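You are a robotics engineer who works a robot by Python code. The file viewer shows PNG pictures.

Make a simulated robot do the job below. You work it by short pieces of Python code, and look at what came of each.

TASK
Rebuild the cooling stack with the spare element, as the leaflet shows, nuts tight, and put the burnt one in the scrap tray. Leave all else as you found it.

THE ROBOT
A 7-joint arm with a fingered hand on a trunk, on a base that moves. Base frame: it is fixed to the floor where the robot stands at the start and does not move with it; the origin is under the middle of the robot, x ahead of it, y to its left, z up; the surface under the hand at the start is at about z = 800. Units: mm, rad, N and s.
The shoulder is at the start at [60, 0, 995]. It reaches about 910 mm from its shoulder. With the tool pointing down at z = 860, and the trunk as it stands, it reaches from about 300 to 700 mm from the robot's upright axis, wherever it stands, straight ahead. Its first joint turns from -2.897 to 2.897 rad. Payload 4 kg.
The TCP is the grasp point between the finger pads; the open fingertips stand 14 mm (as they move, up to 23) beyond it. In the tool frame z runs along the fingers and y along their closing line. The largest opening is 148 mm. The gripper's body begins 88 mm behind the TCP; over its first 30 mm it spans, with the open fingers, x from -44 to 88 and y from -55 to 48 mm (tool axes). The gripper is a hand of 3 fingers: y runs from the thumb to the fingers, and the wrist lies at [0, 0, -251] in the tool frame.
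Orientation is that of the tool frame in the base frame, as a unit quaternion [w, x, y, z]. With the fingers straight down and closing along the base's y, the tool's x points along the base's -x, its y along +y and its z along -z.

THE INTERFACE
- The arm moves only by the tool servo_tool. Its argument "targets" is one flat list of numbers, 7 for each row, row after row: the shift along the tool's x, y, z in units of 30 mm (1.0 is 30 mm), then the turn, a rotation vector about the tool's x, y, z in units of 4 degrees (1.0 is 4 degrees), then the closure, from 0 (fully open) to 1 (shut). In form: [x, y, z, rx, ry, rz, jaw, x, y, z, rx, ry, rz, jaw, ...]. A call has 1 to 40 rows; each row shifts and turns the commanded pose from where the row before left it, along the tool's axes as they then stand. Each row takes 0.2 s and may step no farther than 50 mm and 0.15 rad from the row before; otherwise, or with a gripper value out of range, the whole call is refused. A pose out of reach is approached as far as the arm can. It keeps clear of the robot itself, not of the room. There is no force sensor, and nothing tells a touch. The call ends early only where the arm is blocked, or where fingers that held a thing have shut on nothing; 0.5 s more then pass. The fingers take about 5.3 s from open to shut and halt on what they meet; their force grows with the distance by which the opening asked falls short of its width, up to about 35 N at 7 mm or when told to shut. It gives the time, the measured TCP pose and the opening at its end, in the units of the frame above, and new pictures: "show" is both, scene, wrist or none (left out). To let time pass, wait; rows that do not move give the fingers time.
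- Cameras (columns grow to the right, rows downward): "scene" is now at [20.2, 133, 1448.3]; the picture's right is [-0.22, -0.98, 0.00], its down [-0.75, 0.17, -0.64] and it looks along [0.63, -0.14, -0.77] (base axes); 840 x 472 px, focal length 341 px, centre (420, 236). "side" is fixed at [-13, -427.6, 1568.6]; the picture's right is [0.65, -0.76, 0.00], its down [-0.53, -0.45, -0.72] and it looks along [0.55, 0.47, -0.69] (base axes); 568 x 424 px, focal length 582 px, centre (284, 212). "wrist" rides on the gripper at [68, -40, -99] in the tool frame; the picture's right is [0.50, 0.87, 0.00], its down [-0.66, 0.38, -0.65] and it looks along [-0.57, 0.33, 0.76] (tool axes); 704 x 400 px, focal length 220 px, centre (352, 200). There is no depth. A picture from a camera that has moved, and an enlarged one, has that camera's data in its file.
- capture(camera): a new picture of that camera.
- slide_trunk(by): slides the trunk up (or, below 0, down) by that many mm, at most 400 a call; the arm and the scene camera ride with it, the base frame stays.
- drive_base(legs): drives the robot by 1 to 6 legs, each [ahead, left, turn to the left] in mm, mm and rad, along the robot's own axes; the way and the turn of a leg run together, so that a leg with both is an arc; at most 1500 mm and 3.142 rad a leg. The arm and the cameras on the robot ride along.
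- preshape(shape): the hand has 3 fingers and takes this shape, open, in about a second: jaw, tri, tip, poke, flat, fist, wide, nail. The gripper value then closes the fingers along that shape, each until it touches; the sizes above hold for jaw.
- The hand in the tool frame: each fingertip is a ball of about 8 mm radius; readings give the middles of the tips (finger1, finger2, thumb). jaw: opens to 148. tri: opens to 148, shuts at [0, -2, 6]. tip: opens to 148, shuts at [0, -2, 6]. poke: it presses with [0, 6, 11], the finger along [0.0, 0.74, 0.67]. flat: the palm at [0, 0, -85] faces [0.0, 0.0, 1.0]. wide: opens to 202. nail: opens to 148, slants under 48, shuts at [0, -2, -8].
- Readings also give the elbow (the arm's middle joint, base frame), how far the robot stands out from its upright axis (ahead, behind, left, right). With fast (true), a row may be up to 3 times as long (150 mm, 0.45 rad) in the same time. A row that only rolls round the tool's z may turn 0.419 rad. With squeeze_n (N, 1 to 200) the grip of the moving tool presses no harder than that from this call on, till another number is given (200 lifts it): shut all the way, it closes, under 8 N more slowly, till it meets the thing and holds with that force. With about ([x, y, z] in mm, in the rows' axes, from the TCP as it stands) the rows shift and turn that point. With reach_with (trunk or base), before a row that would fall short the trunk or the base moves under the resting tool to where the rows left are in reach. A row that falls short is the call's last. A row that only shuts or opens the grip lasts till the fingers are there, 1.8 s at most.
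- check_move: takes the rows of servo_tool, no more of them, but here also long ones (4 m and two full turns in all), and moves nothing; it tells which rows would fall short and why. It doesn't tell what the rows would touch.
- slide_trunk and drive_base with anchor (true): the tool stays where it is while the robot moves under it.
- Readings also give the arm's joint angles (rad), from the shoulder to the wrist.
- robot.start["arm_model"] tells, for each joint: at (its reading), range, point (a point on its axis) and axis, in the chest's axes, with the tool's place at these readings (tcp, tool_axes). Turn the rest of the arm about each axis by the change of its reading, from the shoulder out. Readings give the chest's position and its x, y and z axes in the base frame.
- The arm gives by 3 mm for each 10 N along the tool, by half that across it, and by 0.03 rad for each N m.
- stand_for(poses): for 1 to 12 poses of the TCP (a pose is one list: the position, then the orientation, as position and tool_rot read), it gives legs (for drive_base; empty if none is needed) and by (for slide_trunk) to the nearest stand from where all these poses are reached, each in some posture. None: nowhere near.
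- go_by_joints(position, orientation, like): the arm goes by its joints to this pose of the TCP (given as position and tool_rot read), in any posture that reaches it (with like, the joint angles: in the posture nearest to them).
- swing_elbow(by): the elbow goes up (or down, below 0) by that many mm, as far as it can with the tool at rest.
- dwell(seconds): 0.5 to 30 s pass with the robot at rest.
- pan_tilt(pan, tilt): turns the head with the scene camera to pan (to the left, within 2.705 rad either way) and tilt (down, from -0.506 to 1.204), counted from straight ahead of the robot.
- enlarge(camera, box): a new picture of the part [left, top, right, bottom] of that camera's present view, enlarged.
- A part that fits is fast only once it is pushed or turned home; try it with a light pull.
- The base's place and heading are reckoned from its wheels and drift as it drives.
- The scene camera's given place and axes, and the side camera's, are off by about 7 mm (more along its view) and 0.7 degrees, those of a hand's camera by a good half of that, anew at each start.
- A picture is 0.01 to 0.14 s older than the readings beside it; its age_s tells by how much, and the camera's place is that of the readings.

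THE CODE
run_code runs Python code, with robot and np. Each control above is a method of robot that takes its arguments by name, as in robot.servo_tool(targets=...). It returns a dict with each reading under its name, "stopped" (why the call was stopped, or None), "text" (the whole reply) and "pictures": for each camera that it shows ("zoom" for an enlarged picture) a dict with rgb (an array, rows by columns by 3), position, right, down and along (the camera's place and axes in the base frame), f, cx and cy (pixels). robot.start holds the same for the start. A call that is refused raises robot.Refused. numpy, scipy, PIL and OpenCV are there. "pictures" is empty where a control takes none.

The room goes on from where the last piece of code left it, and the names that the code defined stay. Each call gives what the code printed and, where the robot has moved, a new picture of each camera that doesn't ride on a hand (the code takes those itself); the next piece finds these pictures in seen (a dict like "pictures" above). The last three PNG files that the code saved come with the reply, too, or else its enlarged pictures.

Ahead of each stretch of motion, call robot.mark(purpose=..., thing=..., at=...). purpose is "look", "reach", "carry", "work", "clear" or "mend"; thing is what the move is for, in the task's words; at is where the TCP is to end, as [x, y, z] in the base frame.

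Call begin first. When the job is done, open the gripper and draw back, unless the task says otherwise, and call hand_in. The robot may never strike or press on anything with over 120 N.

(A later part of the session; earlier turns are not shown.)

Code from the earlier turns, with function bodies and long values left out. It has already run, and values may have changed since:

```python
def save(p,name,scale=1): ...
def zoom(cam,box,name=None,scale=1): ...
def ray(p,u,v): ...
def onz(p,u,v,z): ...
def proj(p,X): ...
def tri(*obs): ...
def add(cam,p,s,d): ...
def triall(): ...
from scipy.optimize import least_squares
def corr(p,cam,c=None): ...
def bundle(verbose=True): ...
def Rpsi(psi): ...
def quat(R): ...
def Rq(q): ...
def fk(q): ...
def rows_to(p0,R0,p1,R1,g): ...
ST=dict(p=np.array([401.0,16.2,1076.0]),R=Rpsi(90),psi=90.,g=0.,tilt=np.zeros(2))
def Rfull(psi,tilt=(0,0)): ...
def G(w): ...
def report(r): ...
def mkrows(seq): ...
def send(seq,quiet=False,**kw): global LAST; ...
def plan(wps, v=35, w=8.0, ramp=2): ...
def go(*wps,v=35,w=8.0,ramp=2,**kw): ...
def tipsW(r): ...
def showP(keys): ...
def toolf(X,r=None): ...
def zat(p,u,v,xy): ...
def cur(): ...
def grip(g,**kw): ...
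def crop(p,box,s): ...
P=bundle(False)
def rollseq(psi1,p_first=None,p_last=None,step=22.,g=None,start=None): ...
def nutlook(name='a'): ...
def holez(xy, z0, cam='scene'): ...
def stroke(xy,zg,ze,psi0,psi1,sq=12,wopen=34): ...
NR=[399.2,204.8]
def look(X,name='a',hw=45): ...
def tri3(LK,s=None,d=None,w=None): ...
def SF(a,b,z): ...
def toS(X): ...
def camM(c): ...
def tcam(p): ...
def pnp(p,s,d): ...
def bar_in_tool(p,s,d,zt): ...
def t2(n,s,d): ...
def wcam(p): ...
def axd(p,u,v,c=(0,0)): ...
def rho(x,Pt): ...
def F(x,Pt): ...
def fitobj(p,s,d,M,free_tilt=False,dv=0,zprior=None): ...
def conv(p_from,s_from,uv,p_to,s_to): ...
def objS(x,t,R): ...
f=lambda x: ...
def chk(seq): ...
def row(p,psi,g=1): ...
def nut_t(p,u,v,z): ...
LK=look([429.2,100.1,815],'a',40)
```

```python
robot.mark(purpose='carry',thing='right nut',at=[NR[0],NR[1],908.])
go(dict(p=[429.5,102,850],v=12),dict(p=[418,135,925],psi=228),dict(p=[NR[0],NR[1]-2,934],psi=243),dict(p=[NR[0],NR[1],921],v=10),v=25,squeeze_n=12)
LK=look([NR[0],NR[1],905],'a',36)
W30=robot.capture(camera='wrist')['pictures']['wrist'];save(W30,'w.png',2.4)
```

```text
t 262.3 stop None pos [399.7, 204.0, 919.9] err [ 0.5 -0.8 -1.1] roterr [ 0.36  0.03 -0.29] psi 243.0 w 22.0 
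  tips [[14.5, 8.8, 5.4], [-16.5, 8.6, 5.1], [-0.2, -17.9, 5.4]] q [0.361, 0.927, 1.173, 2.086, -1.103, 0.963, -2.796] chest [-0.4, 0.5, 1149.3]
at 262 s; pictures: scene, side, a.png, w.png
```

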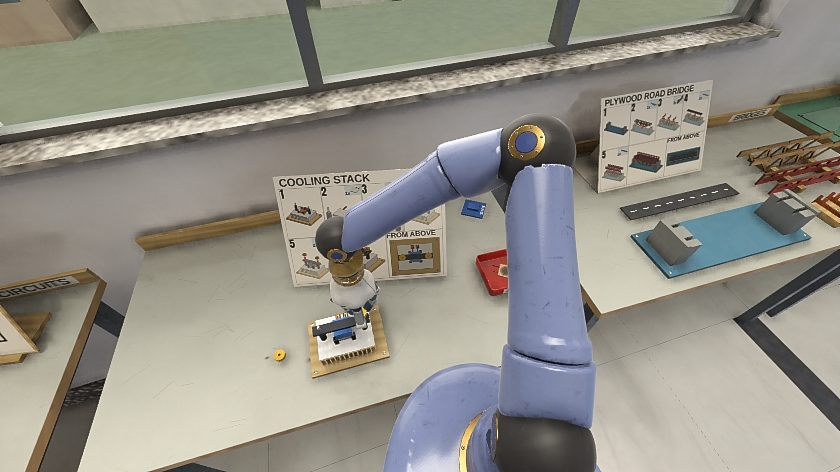

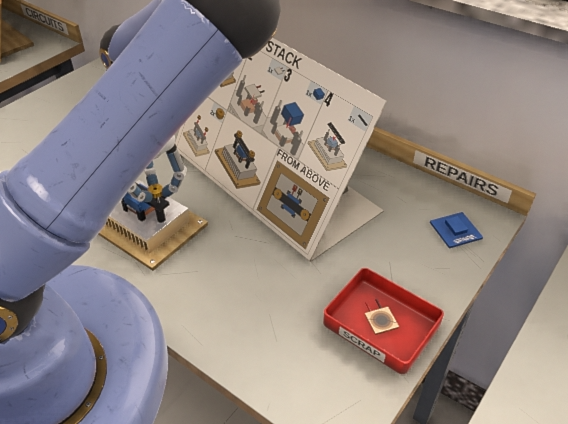

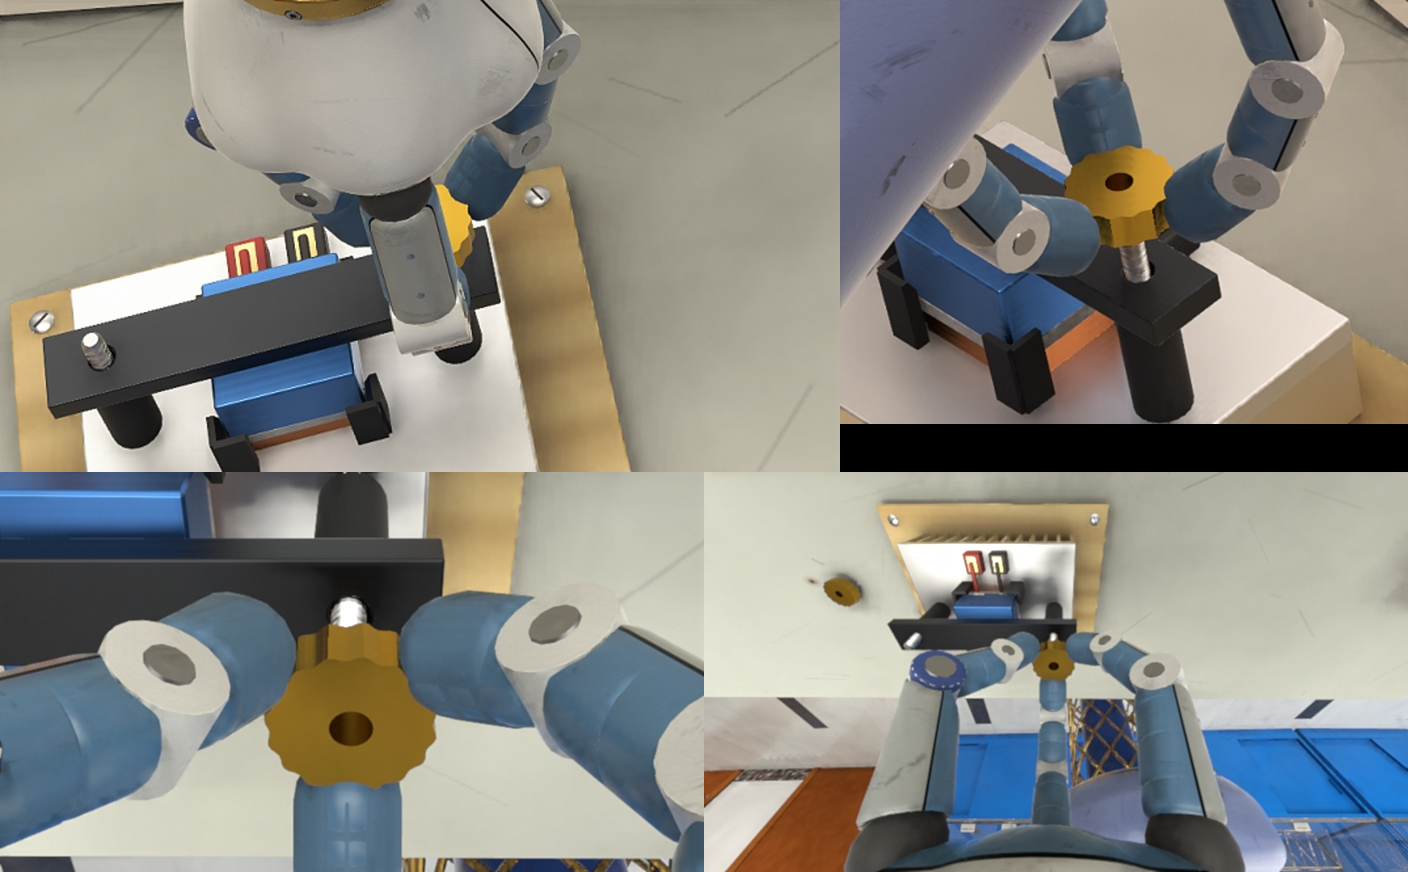

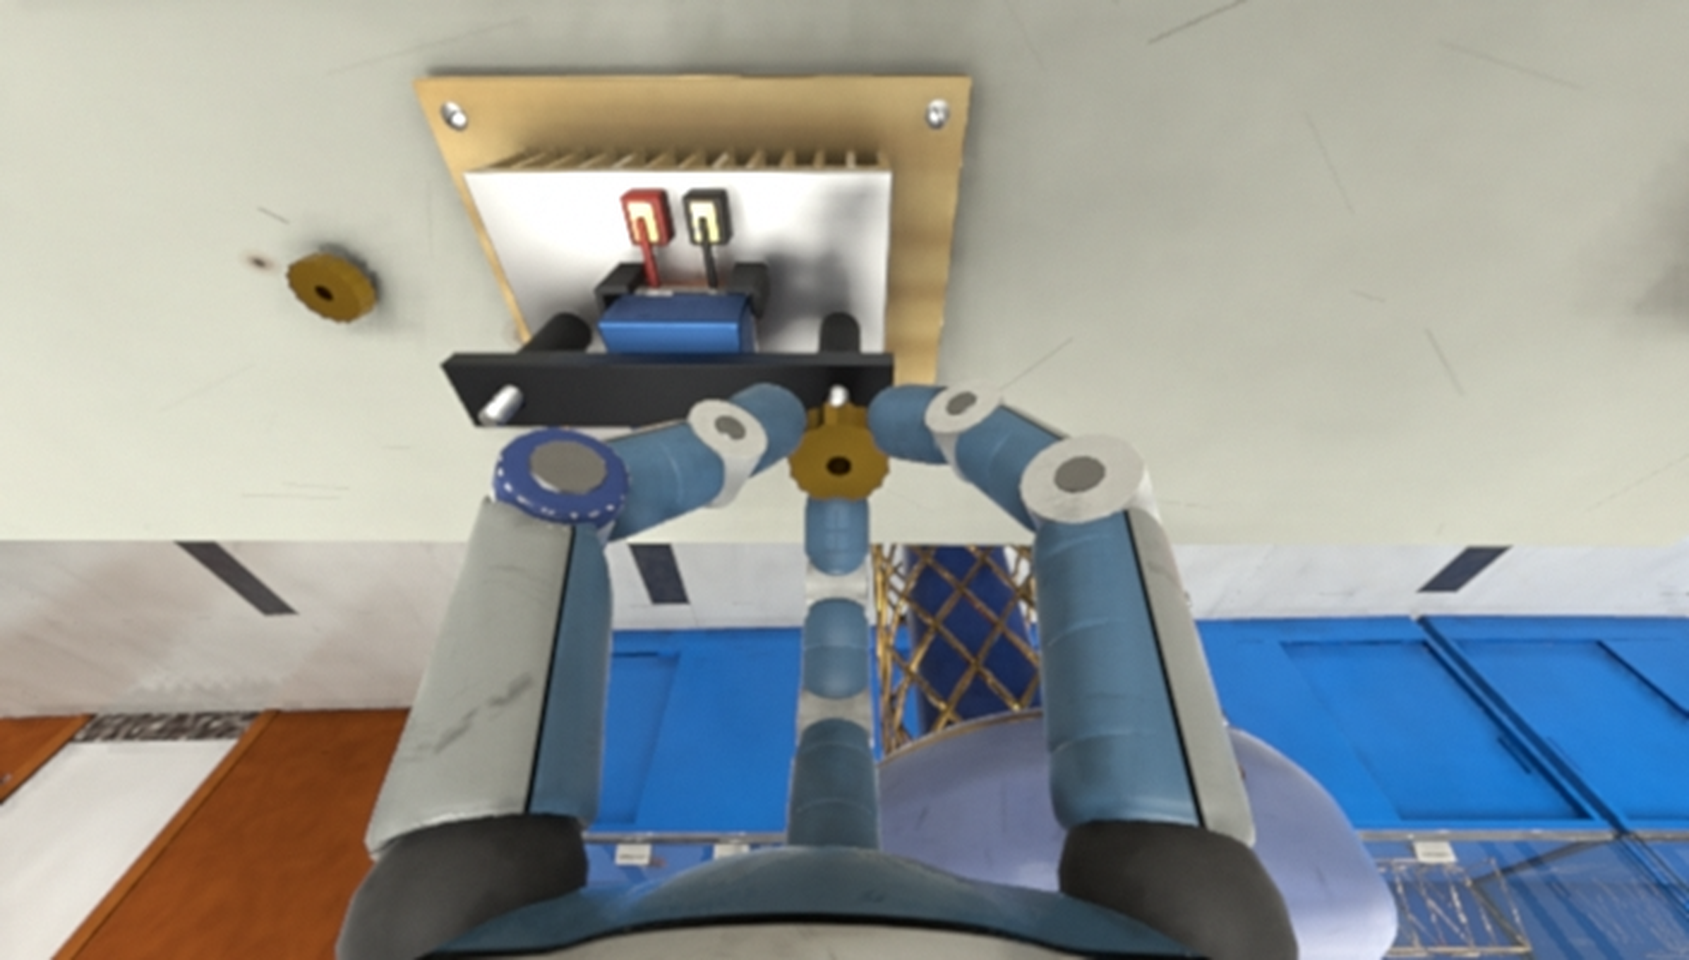

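```python
c,t,R=pnp(W30,2.4,dict(hsBL=(465,173),hsBR=(891,171),scBL=(454,115),scBR=(937,113),bBL=(415,81),bBR=(971,78),studL=(490,414)))
uvw=conv(LK[2],1,(351,728.5-472),W30,1);print(uvw)
cd=corr(LK[1],'side')
try:
    X=tri((c,*uvw),(cd,1119-840,181.5));print(X)
except Exception as e: print(e)
for z in(887,900,916,917,918,919): print(z,proj(cd,SF(0,-48.15,z))+[840,0], conv(W30,1,proj(c,SF(0,-48.15,z)),LK[2],1))
```

```text
pnp res 2.9 TCP(S) [ -1.5 -49.  920.9] cmd(S) [  0.3 -48.1 921. ] roterr [ 0.39 -0.15 -0.14]
[349.75  194.126]
(array([397.543, 203.221, 918.796]), [0.3981972967929357, 0.3981972967928844])
887 [1137.549  273.018] [347.685 135.873]
900 [1129.455  233.598] [346.122 177.034]
916 [1119.288  184.076] [343.88  236.085]
917 [1118.645  180.944] [343.726 240.136]
918 [1118.001  177.806] [343.57  244.234]
919 [1117.356  174.665] [343.413 248.38 ]
at 262 s; pictures: none, as the robot has not moved
```

```python
NR2=[400.0,206.0]
go(dict(p=[*NR2,918.5],v=1.5),dict(p=[*NR2,911.5]),v=2)
LK=look([NR[0],NR[1],905],'a',36)
print(holez(P['nutR'][:2],908,'side'))
```

```text
t 264.0 stop None pos [400.3, 205.6, 911.0] err [ 0.3 -0.4 -0.5] roterr [ 0.36  0.03 -0.29] psi 243.0 w 22.1 
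  tips [[14.5, 8.8, 5.4], [-16.5, 8.6, 5.1], [-0.2, -17.9, 5.4]] q [0.346, 0.941, 1.15, 2.08, -1.122, 0.951, -2.787] chest [-0.3, 0.5, 1149.3]
[399.22 204.34 909.51]
at 264 s; pictures: scene, side, a.png
```

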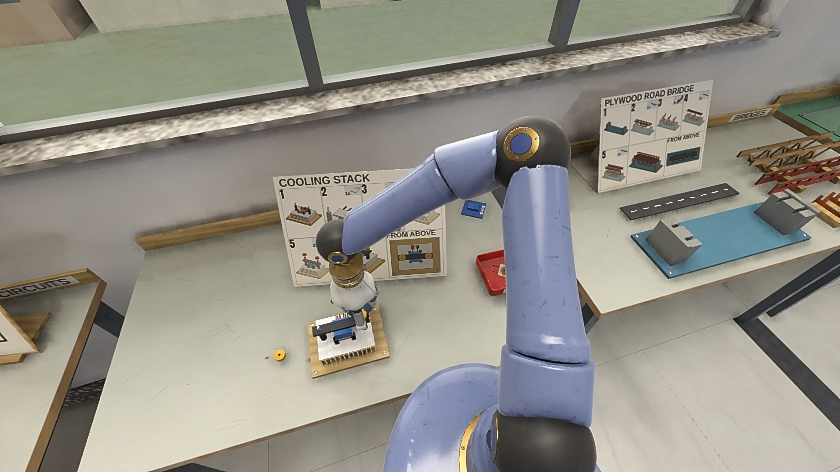

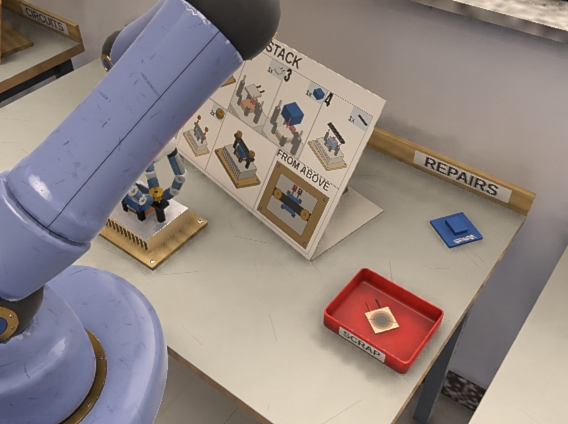

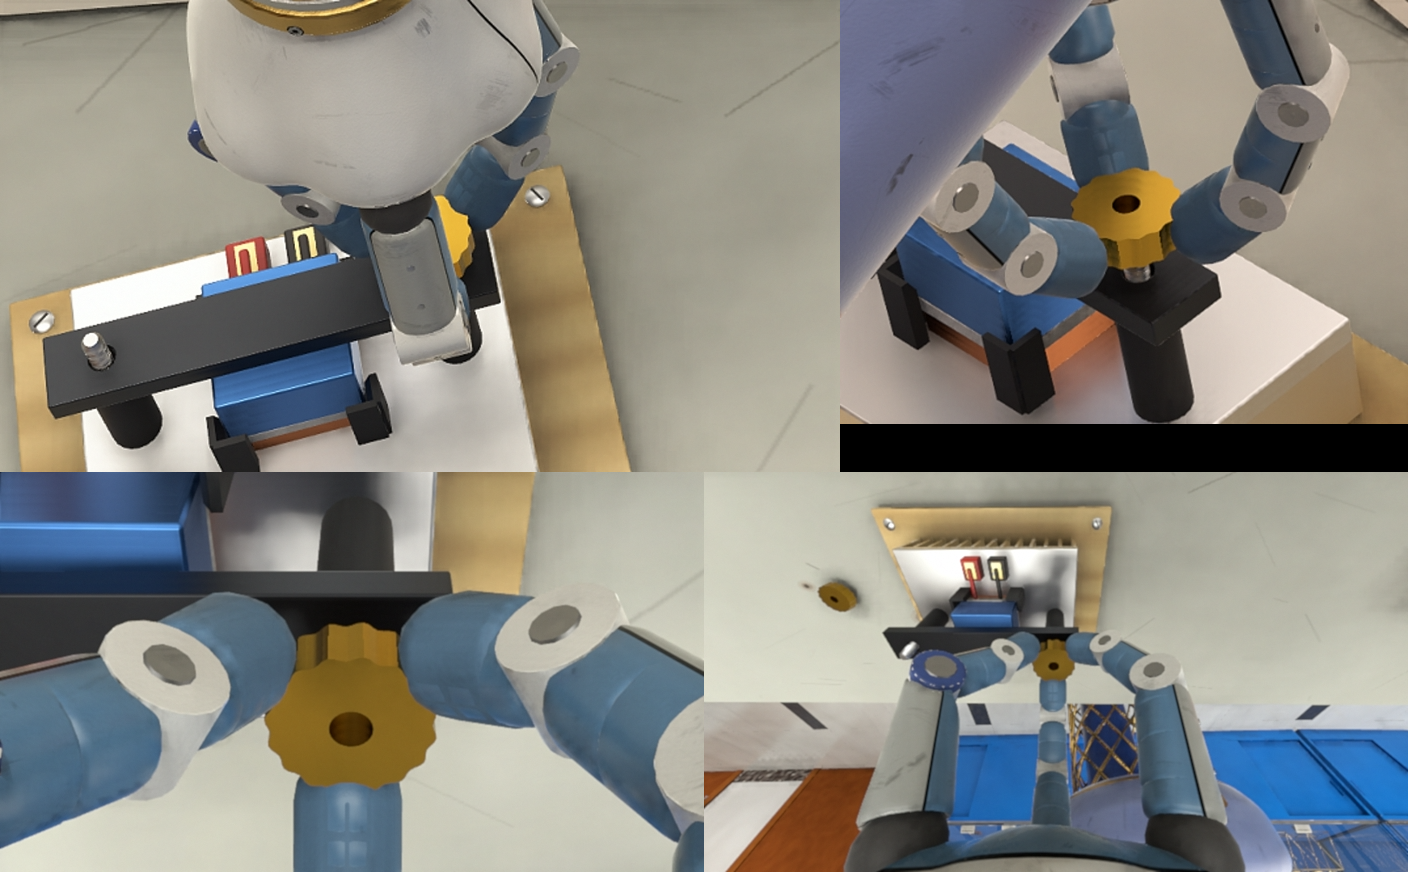

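```python
NR2=[399.8,206.0]
go(dict(p=[*NR2,907.3]),v=1.5,ramp=1)
LK=look([NR[0],NR[1],905],'a',36)
print(holez(P['nutR'][:2],905,'side'))
```

```text
t 265.1 stop None pos [399.0, 204.9, 908.2] err [-0.8 -1.1  0.9] roterr [ 0.36  0.03 -0.29] psi 243.0 w 21.9 
  tips [[14.5, 8.8, 5.4], [-16.5, 8.6, 5.1], [-0.1, -16.8, 4.5]] q [0.339, 0.946, 1.141, 2.082, -1.131, 0.944, -2.782] chest [-0.5, 0.4, 1149.3]
[398.68 204.7  905.59]
at 265 s; pictures: scene, side, a.png
```

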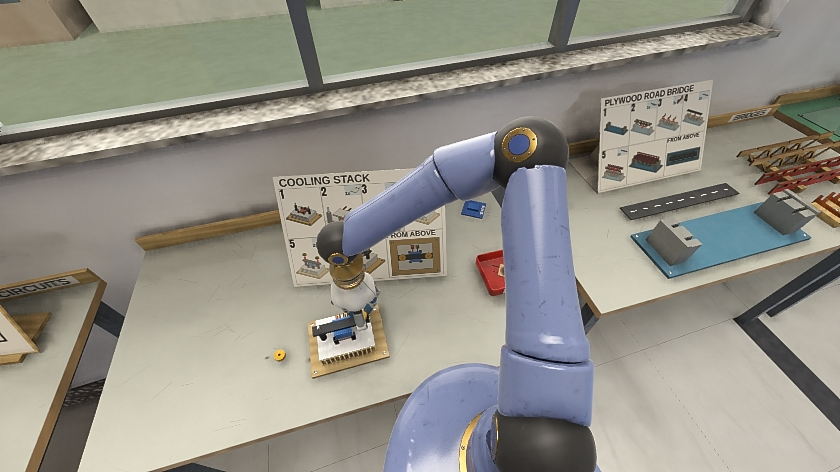

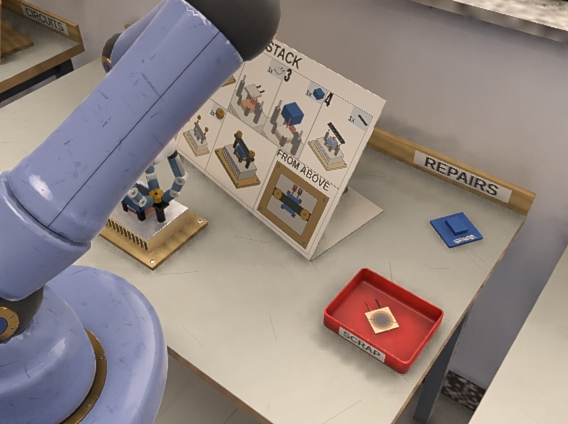

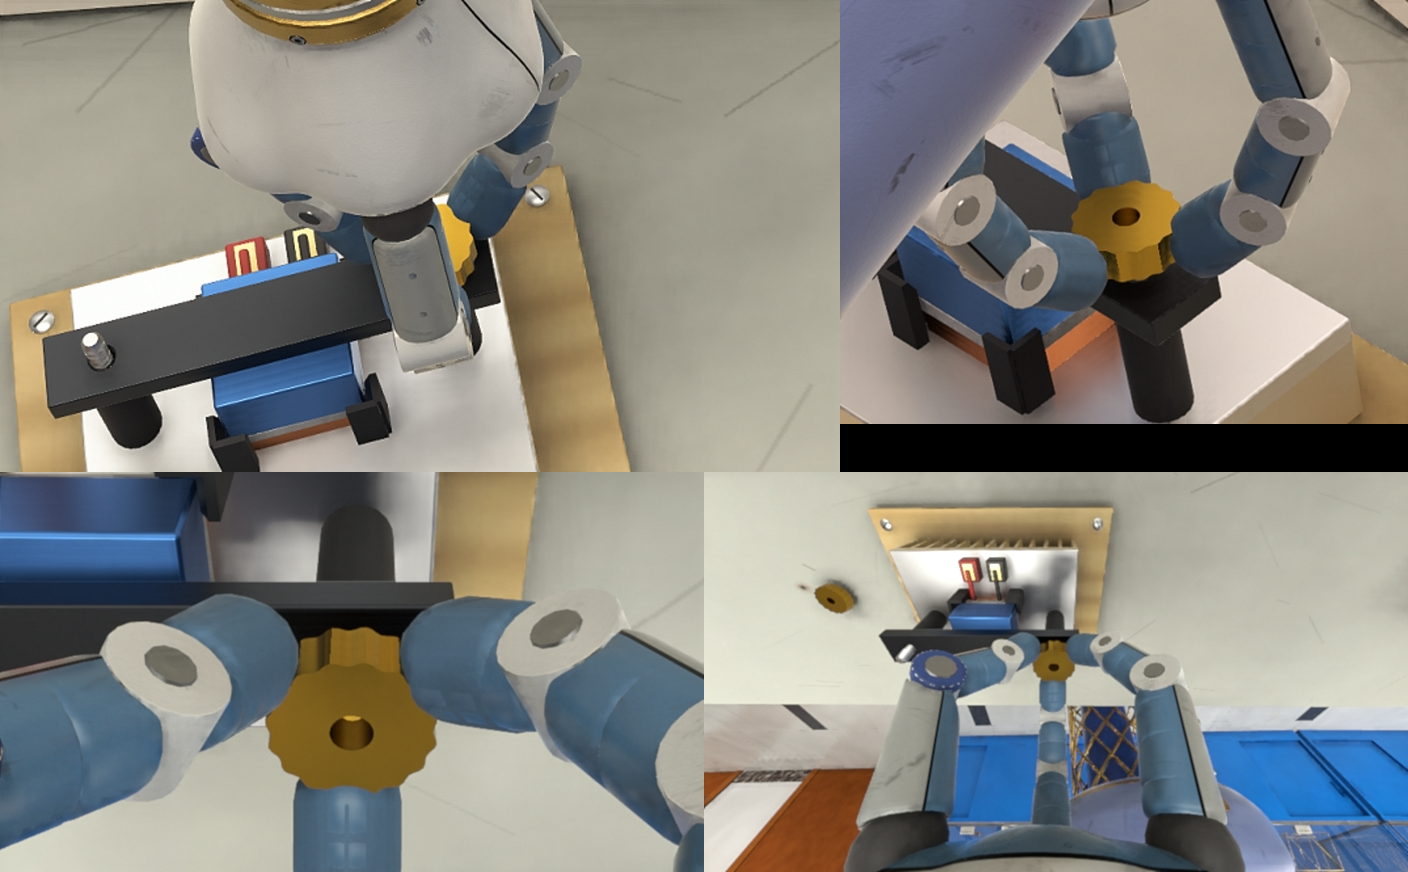

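```python
robot.mark(purpose='work',thing='right nut',at=[NR2[0],NR2[1],904.])
r=send(rollseq(-85,p_first=[*NR2,906.8],p_last=[*NR2,906.8],step=18))
LK=look([NR[0],NR[1],905],'a',36)
print(holez(P['nutR'][:2],905,'side'),holez(P['nutR'][:2],905,'scene'))
```

```text
t 269.5 stop None pos [399.4, 205.2, 905.2] err [-0.4 -0.8 -1.6] roterr [ 0.24 -0.22 -0.41] psi -85.0 w 21.5 
  tips [[14.5, 8.8, 5.4], [-15.7, 9.6, 5.4], [-0.1, -16.8, 4.5]] q [-0.637, 0.538, -0.108, 2.084, 0.113, 0.522, 1.936] chest [-0.9, -0.6, 1147.9]
[398.75 204.66 904.62] [398.81 204.18 902.89]
at 269 s; pictures: scene, side, a.png
```

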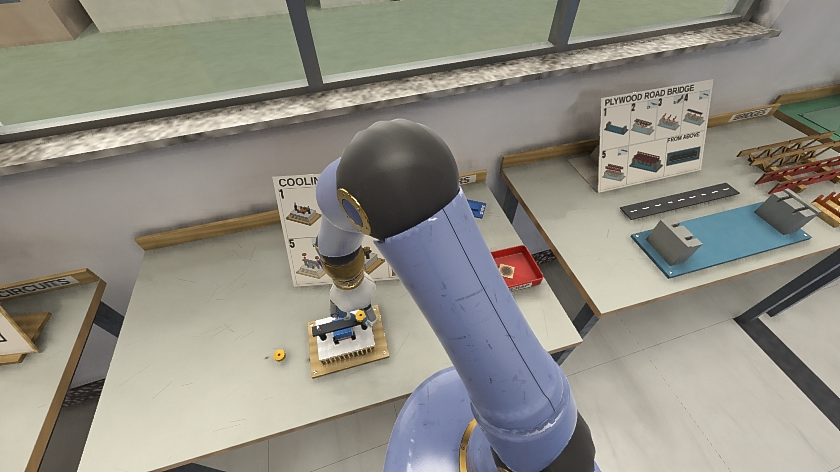

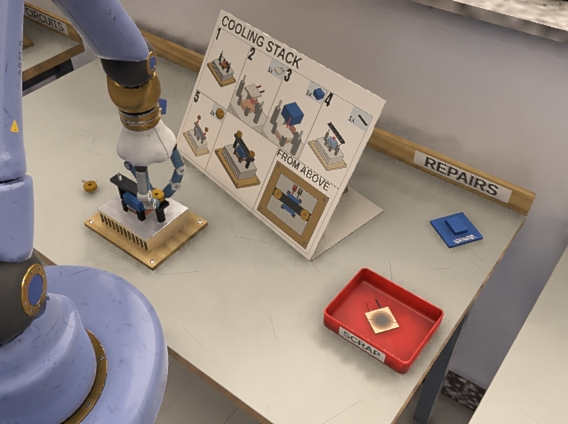

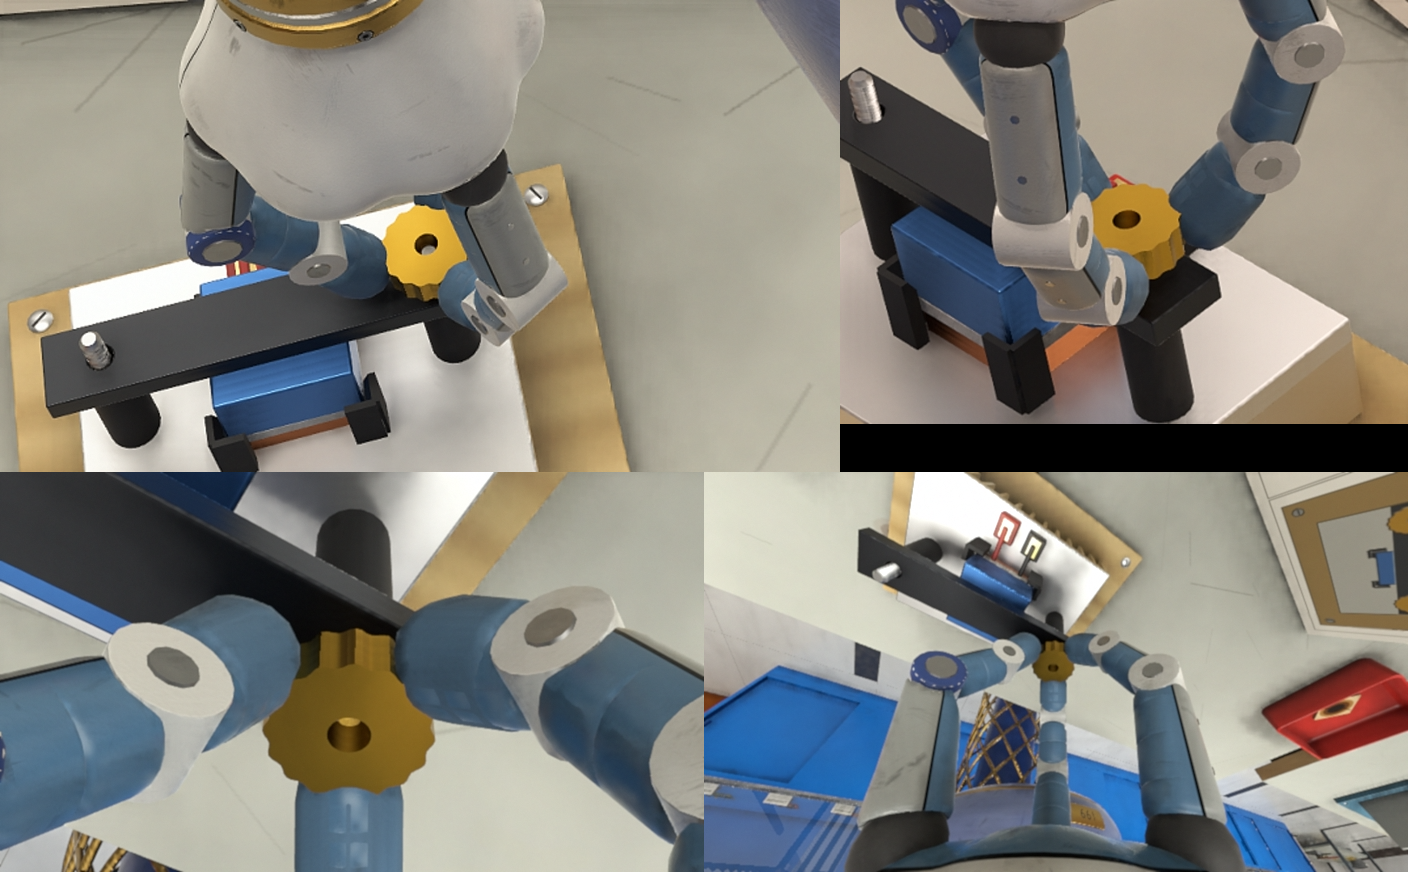

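```python
NR2=[399.5,205.4]
r=send(rollseq(-130,p_first=[*NR2,906.8],step=18))
stroke(NR2,907.1,906.2,210,-130)
LK=look([NR[0],NR[1],905],'a',36)
print(holez(P['nutR'][:2],904,'side'),holez(P['nutR'][:2],904,'scene'))
zoom('side',[175,110,275,195],'l',2.2)
```

```text
t 270.6 stop None pos [399.3, 204.2, 905.9] err [-0.2 -1.2 -0.9] roterr [ 0.4  0.1 -0.6] psi -130.0 w 21.8 
  tips [[14.5, 8.8, 5.4], [-16.3, 9.1, 4.1], [-0.1, -16.8, 4.5]] q [-0.801, 0.557, -0.311, 2.084, 0.33, 0.546, 2.531] chest [-0.8, -0.5, 1147.9]
t 277.4 stop None pos [398.8, 203.9, 905.9] err [-0.7 -1.5 -1.2] roterr [ 0.3  -0.17 -0.16] psi 210.0 w 22.5 
  tips [[14.7, 9.2, 4.6], [-16.0, 10.7, 5.6], [-0.1, -16.8, 4.5]] q [0.293, 0.871, 1.059, 2.089, -1.063, 0.864, -2.246] chest [0.4, -0.3, 1149.2]
t 281.2 stop None pos [399.1, 204.9, 905.1] err [-0.4 -0.5 -1.1] roterr [ 0.04  0.11 -0.5 ] psi -130.0 w 22.0 
  tips [[16.1, 8.4, 4.7], [-16.0, 8.9, 4.6], [-0.1, -16.8, 4.5]] q [-0.789, 0.557, -0.293, 2.082, 0.305, 0.545, 2.552] chest [-0.7, 0.7, 1148.7]
None [398.85 203.91 902.2 ]
at 281 s; pictures: scene, side, a.png, l.png
```

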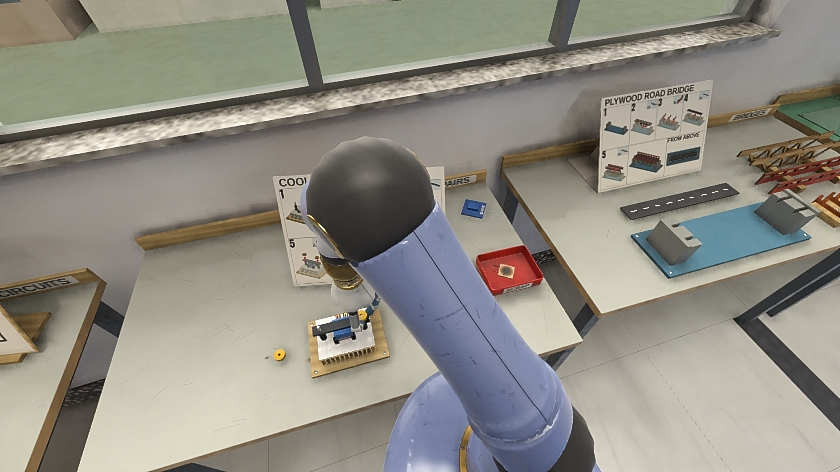

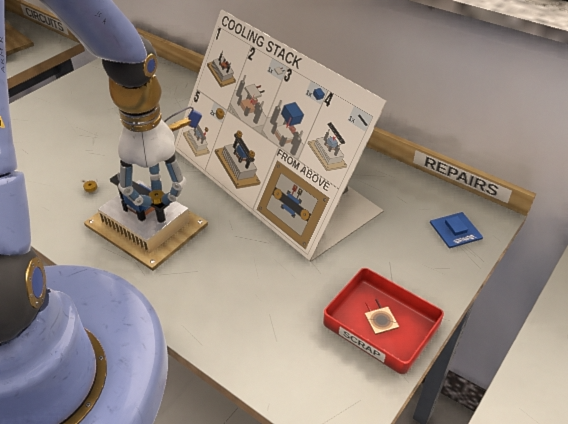

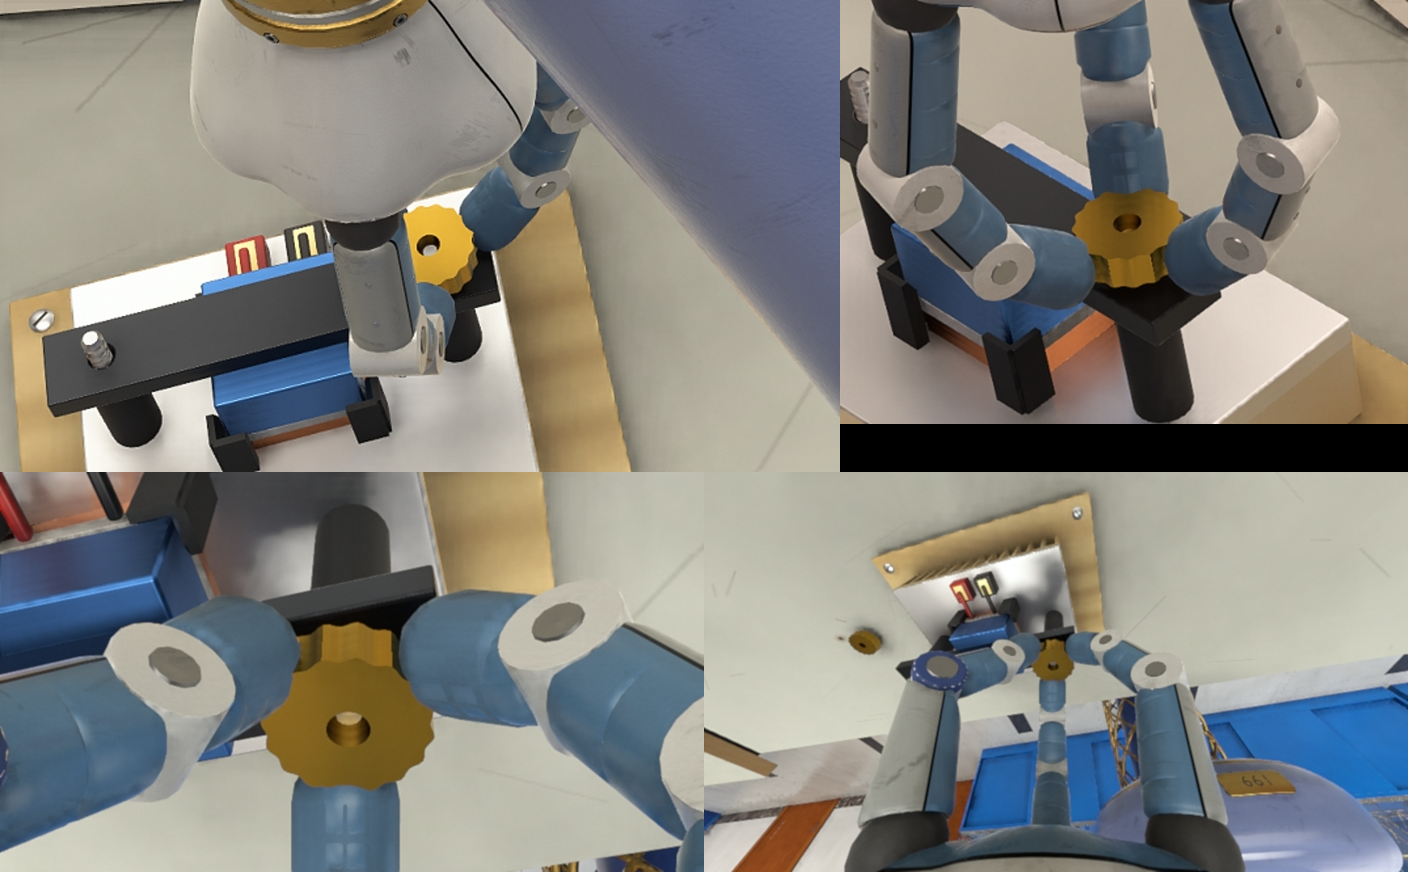

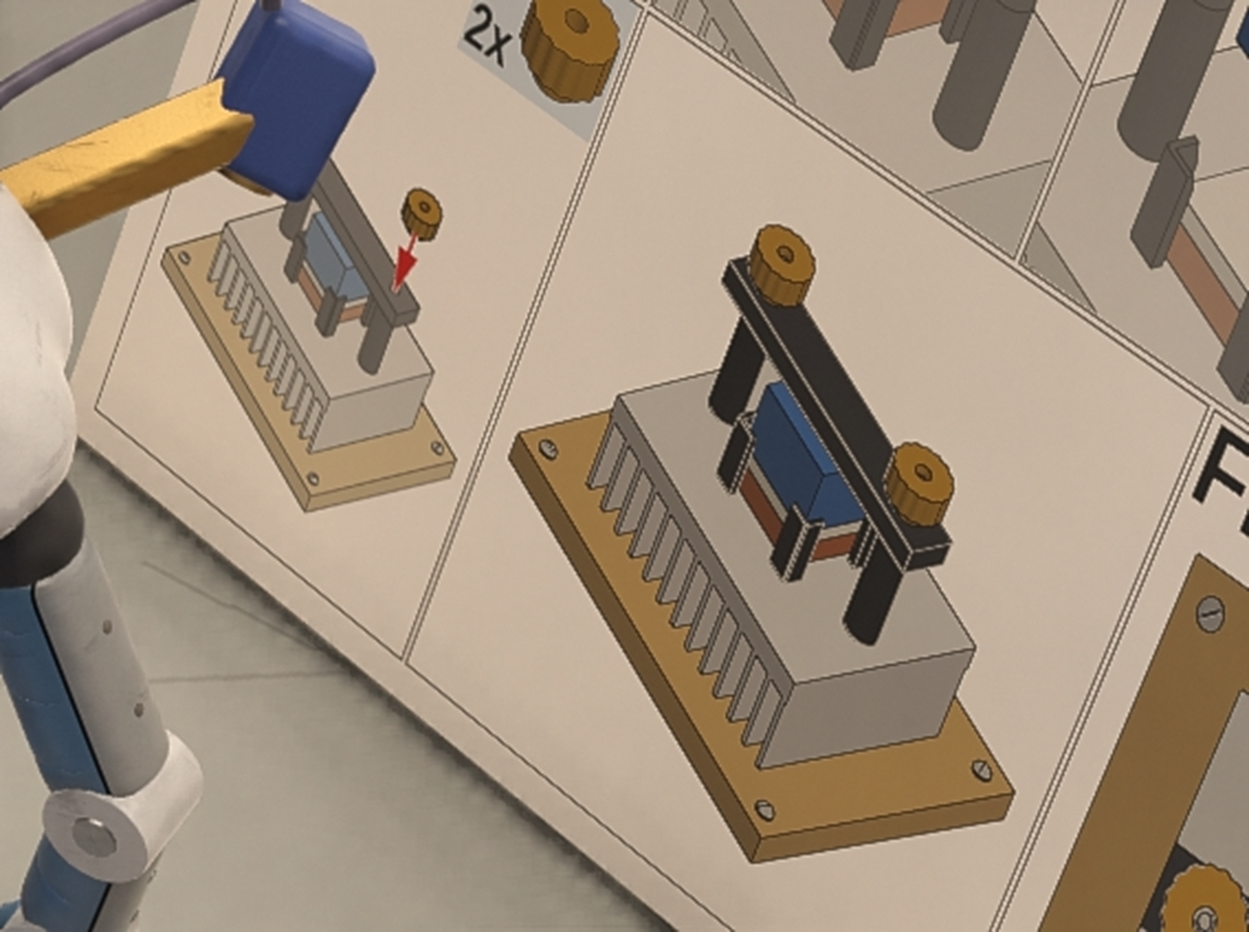

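```python
print(zat(corr(LK[1],'side'),1128-840,222.7,P['nutR'][:2]))
stroke(NR2,906.3,905.3,240,-135)
LK=look([NR[0],NR[1],905],'a',36)
print(holez(P['nutR'][:2],903,'side'),holez(P['nutR'][:2],902,'scene'))
```

```text
[398.95  204.524 903.606]
t 287.9 stop None pos [399.5, 205.3, 905.4] err [ 0.  -0.1 -0.9] roterr [ 0.08 -0.14 -0.38] psi 240.0 w 22.0 
  tips [[16.0, 7.5, 5.8], [-16.0, 8.9, 4.6], [-0.1, -16.8, 4.5]] q [0.332, 0.942, 1.131, 2.082, -1.133, 0.939, -2.721] chest [-0.2, -0.4, 1148.0]
t 292.1 stop None pos [398.8, 205.1, 904.8] err [-0.7 -0.3 -0.5] roterr [ 0.04  0.11 -0.65] psi -135.0 w 20.9 
  tips [[15.4, 9.5, 6.2], [-16.9, 8.8, 6.1], [-0.1, -16.8, 4.5]] q [-0.826, 0.565, -0.335, 2.08, 0.346, 0.552, 2.606] chest [-0.0, 0.9, 1148.0]
None [398.8  204.24 900.93]
at 292 s; pictures: scene, side, a.png
```

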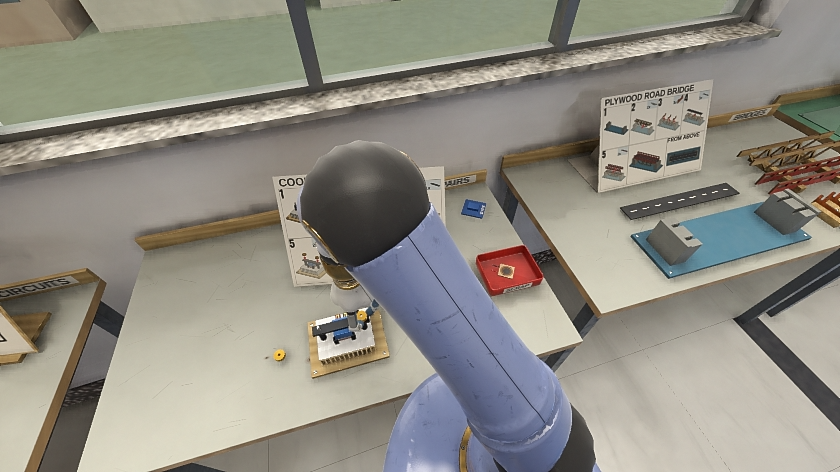

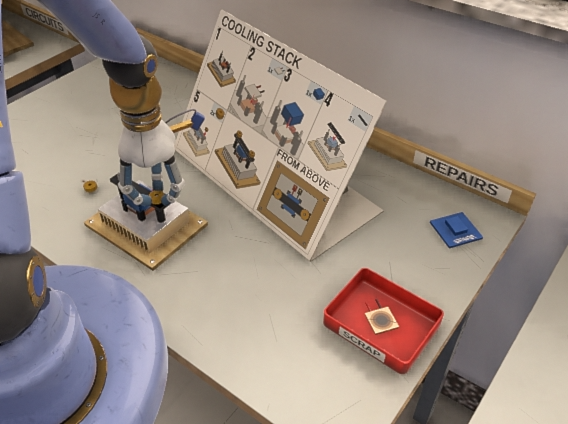

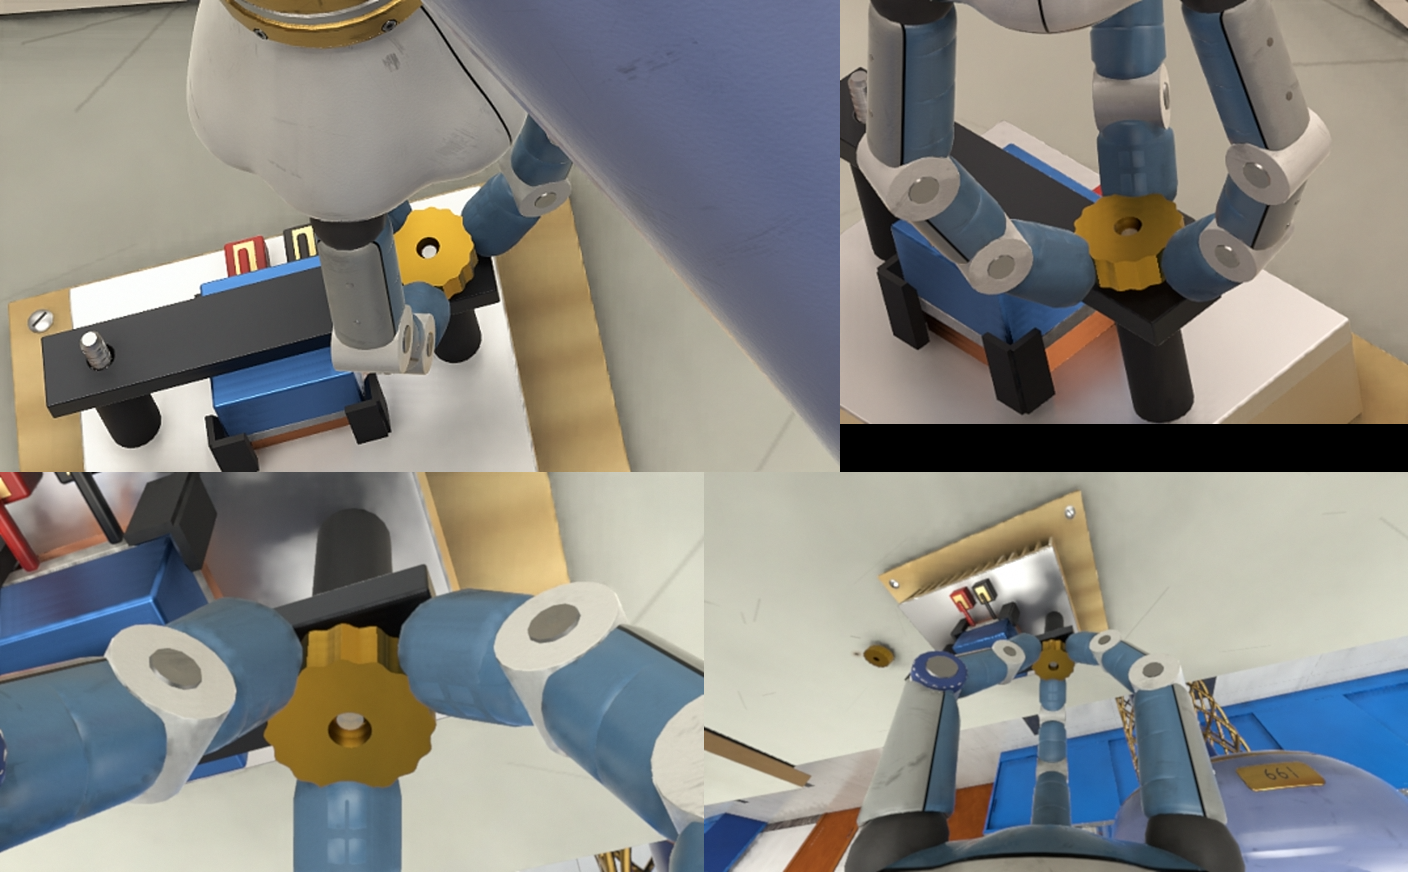

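```python
from scipy.ndimage import map_coordinates
def lobes(p=None,z=1.5,dbg=False):
    if p is None: p=zoom('wrist',[290,130,410,230])
    c=tcam(p);im=p['rgb'].astype(float);yel=(im[...,0]-im[...,2])/(im[...,0]+im[...,2]+1)
    a0=np.degrees(np.arctan2(40,-68))
    ang=np.radians(np.r_[np.arange(a0-92,a0+92,1.)]);rr=np.arange(8,17,.05);pts=[]
    for a in ang:
        X=np.c_[rr*np.cos(a),rr*np.sin(a),np.full(len(rr),z)];uv=proj(c,X)
        y=map_coordinates(yel,[uv[:,1]-.5,uv[:,0]-.5],order=1);k=np.argmax(y<.35)
        pts.append(X[k,:2])
    pts=np.array(pts)
    def f(x,n=16):
        d=pts-x[:2];a=np.arctan2(d[:,1],d[:,0]);return np.hypot(*d.T)-x[2]-x[3]*np.cos(n*a)-x[4]*np.sin(n*a)
    if dbg:
        for n in(14,15,16,17,18): o=least_squares(f,[0,0,12.7,0,0],args=(n,),loss='soft_l1',f_scale=.2);print(n,np.hypot(*o.x[3:]),o.fun.std())
    o=least_squares(f,[0,0,12.7,0,0],loss='soft_l1',f_scale=.2);x=o.x
    ph=np.degrees(np.arctan2(x[4],x[3]))/16%22.5
    print('psi',round(ST['psi'],1),'centre',x[:2].round(2),'r',x[2].round(2),'amp',np.hypot(*x[3:]).round(2),'rel',ph.round(1),'abs',((ST['psi']-ph)%22.5).round(1));return ph
lobes(LK[2],dbg=True)
def regrip(xy,zg,psi0,sq,wopen=34):
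    s=cur();s[6]=G(wopen);S=[s]
    S+=rollseq(psi0,p_first=[xy[0],xy[1],zg],start=s)
    s=S[-1].copy();s[6]=1;S.append(s)
    r=send(S,squeeze_n=sq);assert not r['stopped']
regrip(NR2,905.2,245,20)
lobes()
r=send(rollseq(-75,p_first=[*NR2,904.7],p_last=[*NR2,904.3]));lobes()
LK=look([NR[0],NR[1],905],'a',36)
print(holez(P['nutR'][:2],902,'side'),holez(P['nutR'][:2],901,'scene'))
```

```text
14 0.2623284744623167 0.6501725996707002
15 0.23341946214045728 0.6367643539049965
16 0.32893525020830267 0.7056014638977971
17 0.31945233136060747 0.6411414922041425
18 0.20463082448930764 0.6283042030253424
psi -135.0 centre [ 0.32 -0.09] r 12.55 amp 0.33 rel 9.9 abs 12.6
t 298.6 stop None pos [398.1, 204.2, 904.5] err [-1.4 -1.2 -0.7] roterr [ 0.05  0.22 -0.29] psi 245.0 w 20.9 
  tips [[15.4, 9.5, 6.2], [-14.8, 8.3, 5.0], [-0.1, -16.8, 4.5]] q [0.335, 0.956, 1.141, 2.08, -1.14, 0.955, -2.805] chest [-0.0, 0.1, 1148.4]
psi 245.0 centre [ 1.01 -0.13] r 12.54 amp 0.32 rel 8.0 abs 12.0
t 302.2 stop None pos [397.7, 204.6, 904.0] err [-1.8 -0.8 -0.3] roterr [ 0.44  0.17 -0.52] psi -75.0 w 19.4 
  tips [[14.9, 9.9, 6.1], [-14.7, 9.3, 6.2], [-1.1, -15.7, 5.5]] q [-0.576, 0.541, -0.04, 2.084, 0.056, 0.517, 1.808] chest [0.3, -0.3, 1148.7]
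psi -75.0 centre [1.   0.32] r 12.47 amp 0.33 rel 8.5 abs 6.5
None [398.82 204.08 899.93]
at 302 s; pictures: scene, side, a.png
```

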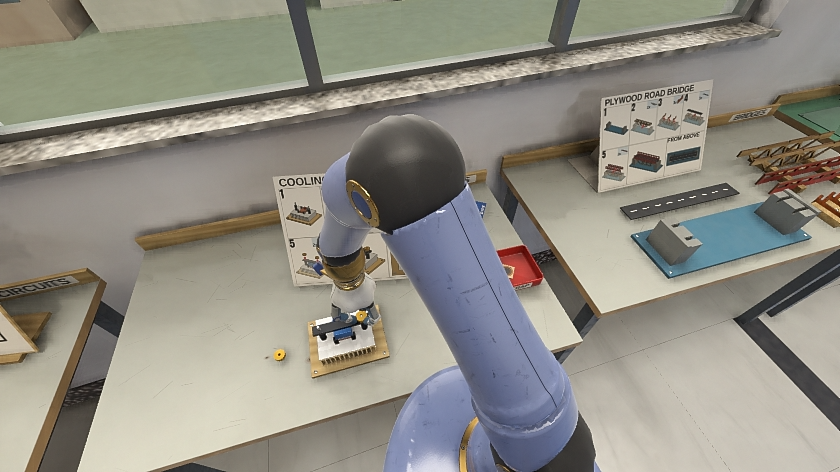

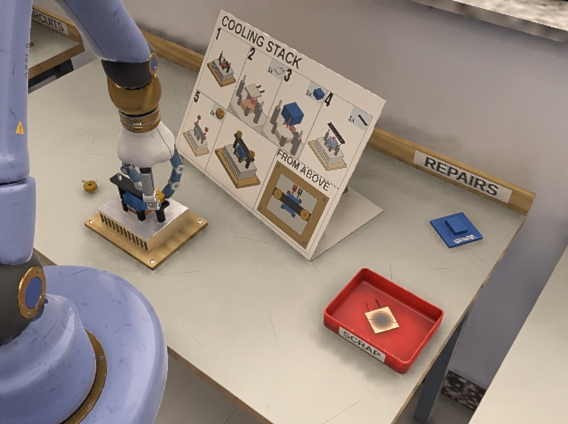

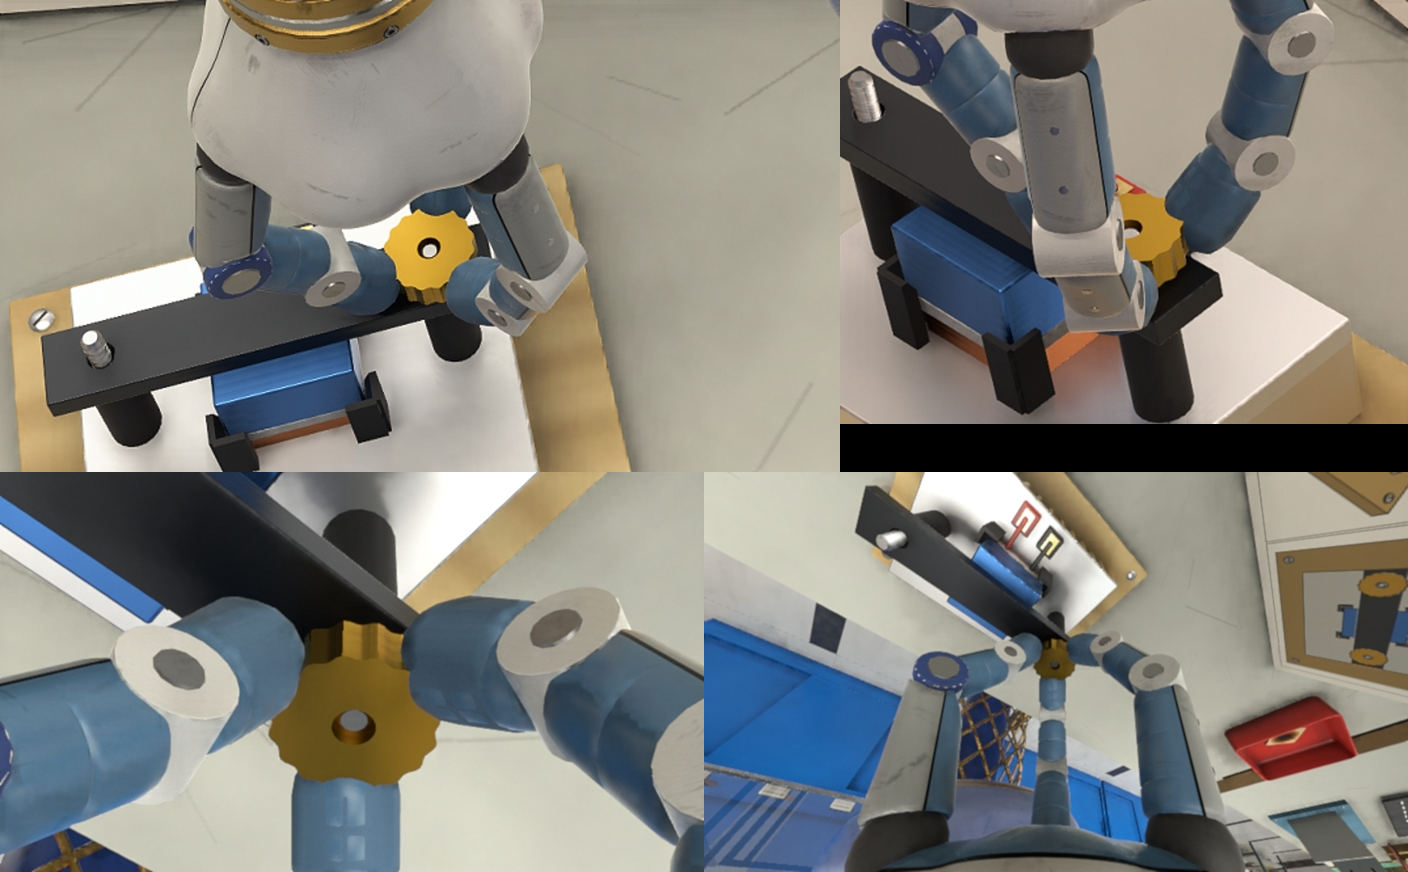

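```python
def turn(d,z=None,**kw):
    n=max(2,int(np.ceil(abs(d)/12)));S=[];s=cur()
    for i in range(n):
        s=s.copy();s[3]+=d/n;S.append(s)
    r=send(S,**kw);return r
p0=8.5
for k in range(2):
    r=turn(-34);p1=lobes()
    if r['stopped'] or abs((p1-p0+11.25)%22.5-11.25)>3: break
LK=look([NR[0],NR[1],905],'a',36)
print(holez(P['nutR'][:2],902,'side'),holez(P['nutR'][:2],901,'scene'))
```

```text
t 303.2 stop None pos [398.1, 205.2, 904.1] err [-1.4 -0.2 -0.2] roterr [ 0.17  0.32 -0.56] psi -109.0 w 19.2 
  tips [[15.9, 9.0, 5.6], [-13.9, 10.5, 6.0], [-1.1, -15.7, 5.5]] q [-0.712, 0.55, -0.197, 2.082, 0.215, 0.529, 2.265] chest [0.5, -0.1, 1148.7]
psi -109.0 centre [1.73 0.29] r 12.48 amp 0.31 rel 5.1 abs 20.9
[398.72 204.68 901.48] None
at 303 s; pictures: scene, side, a.png
```

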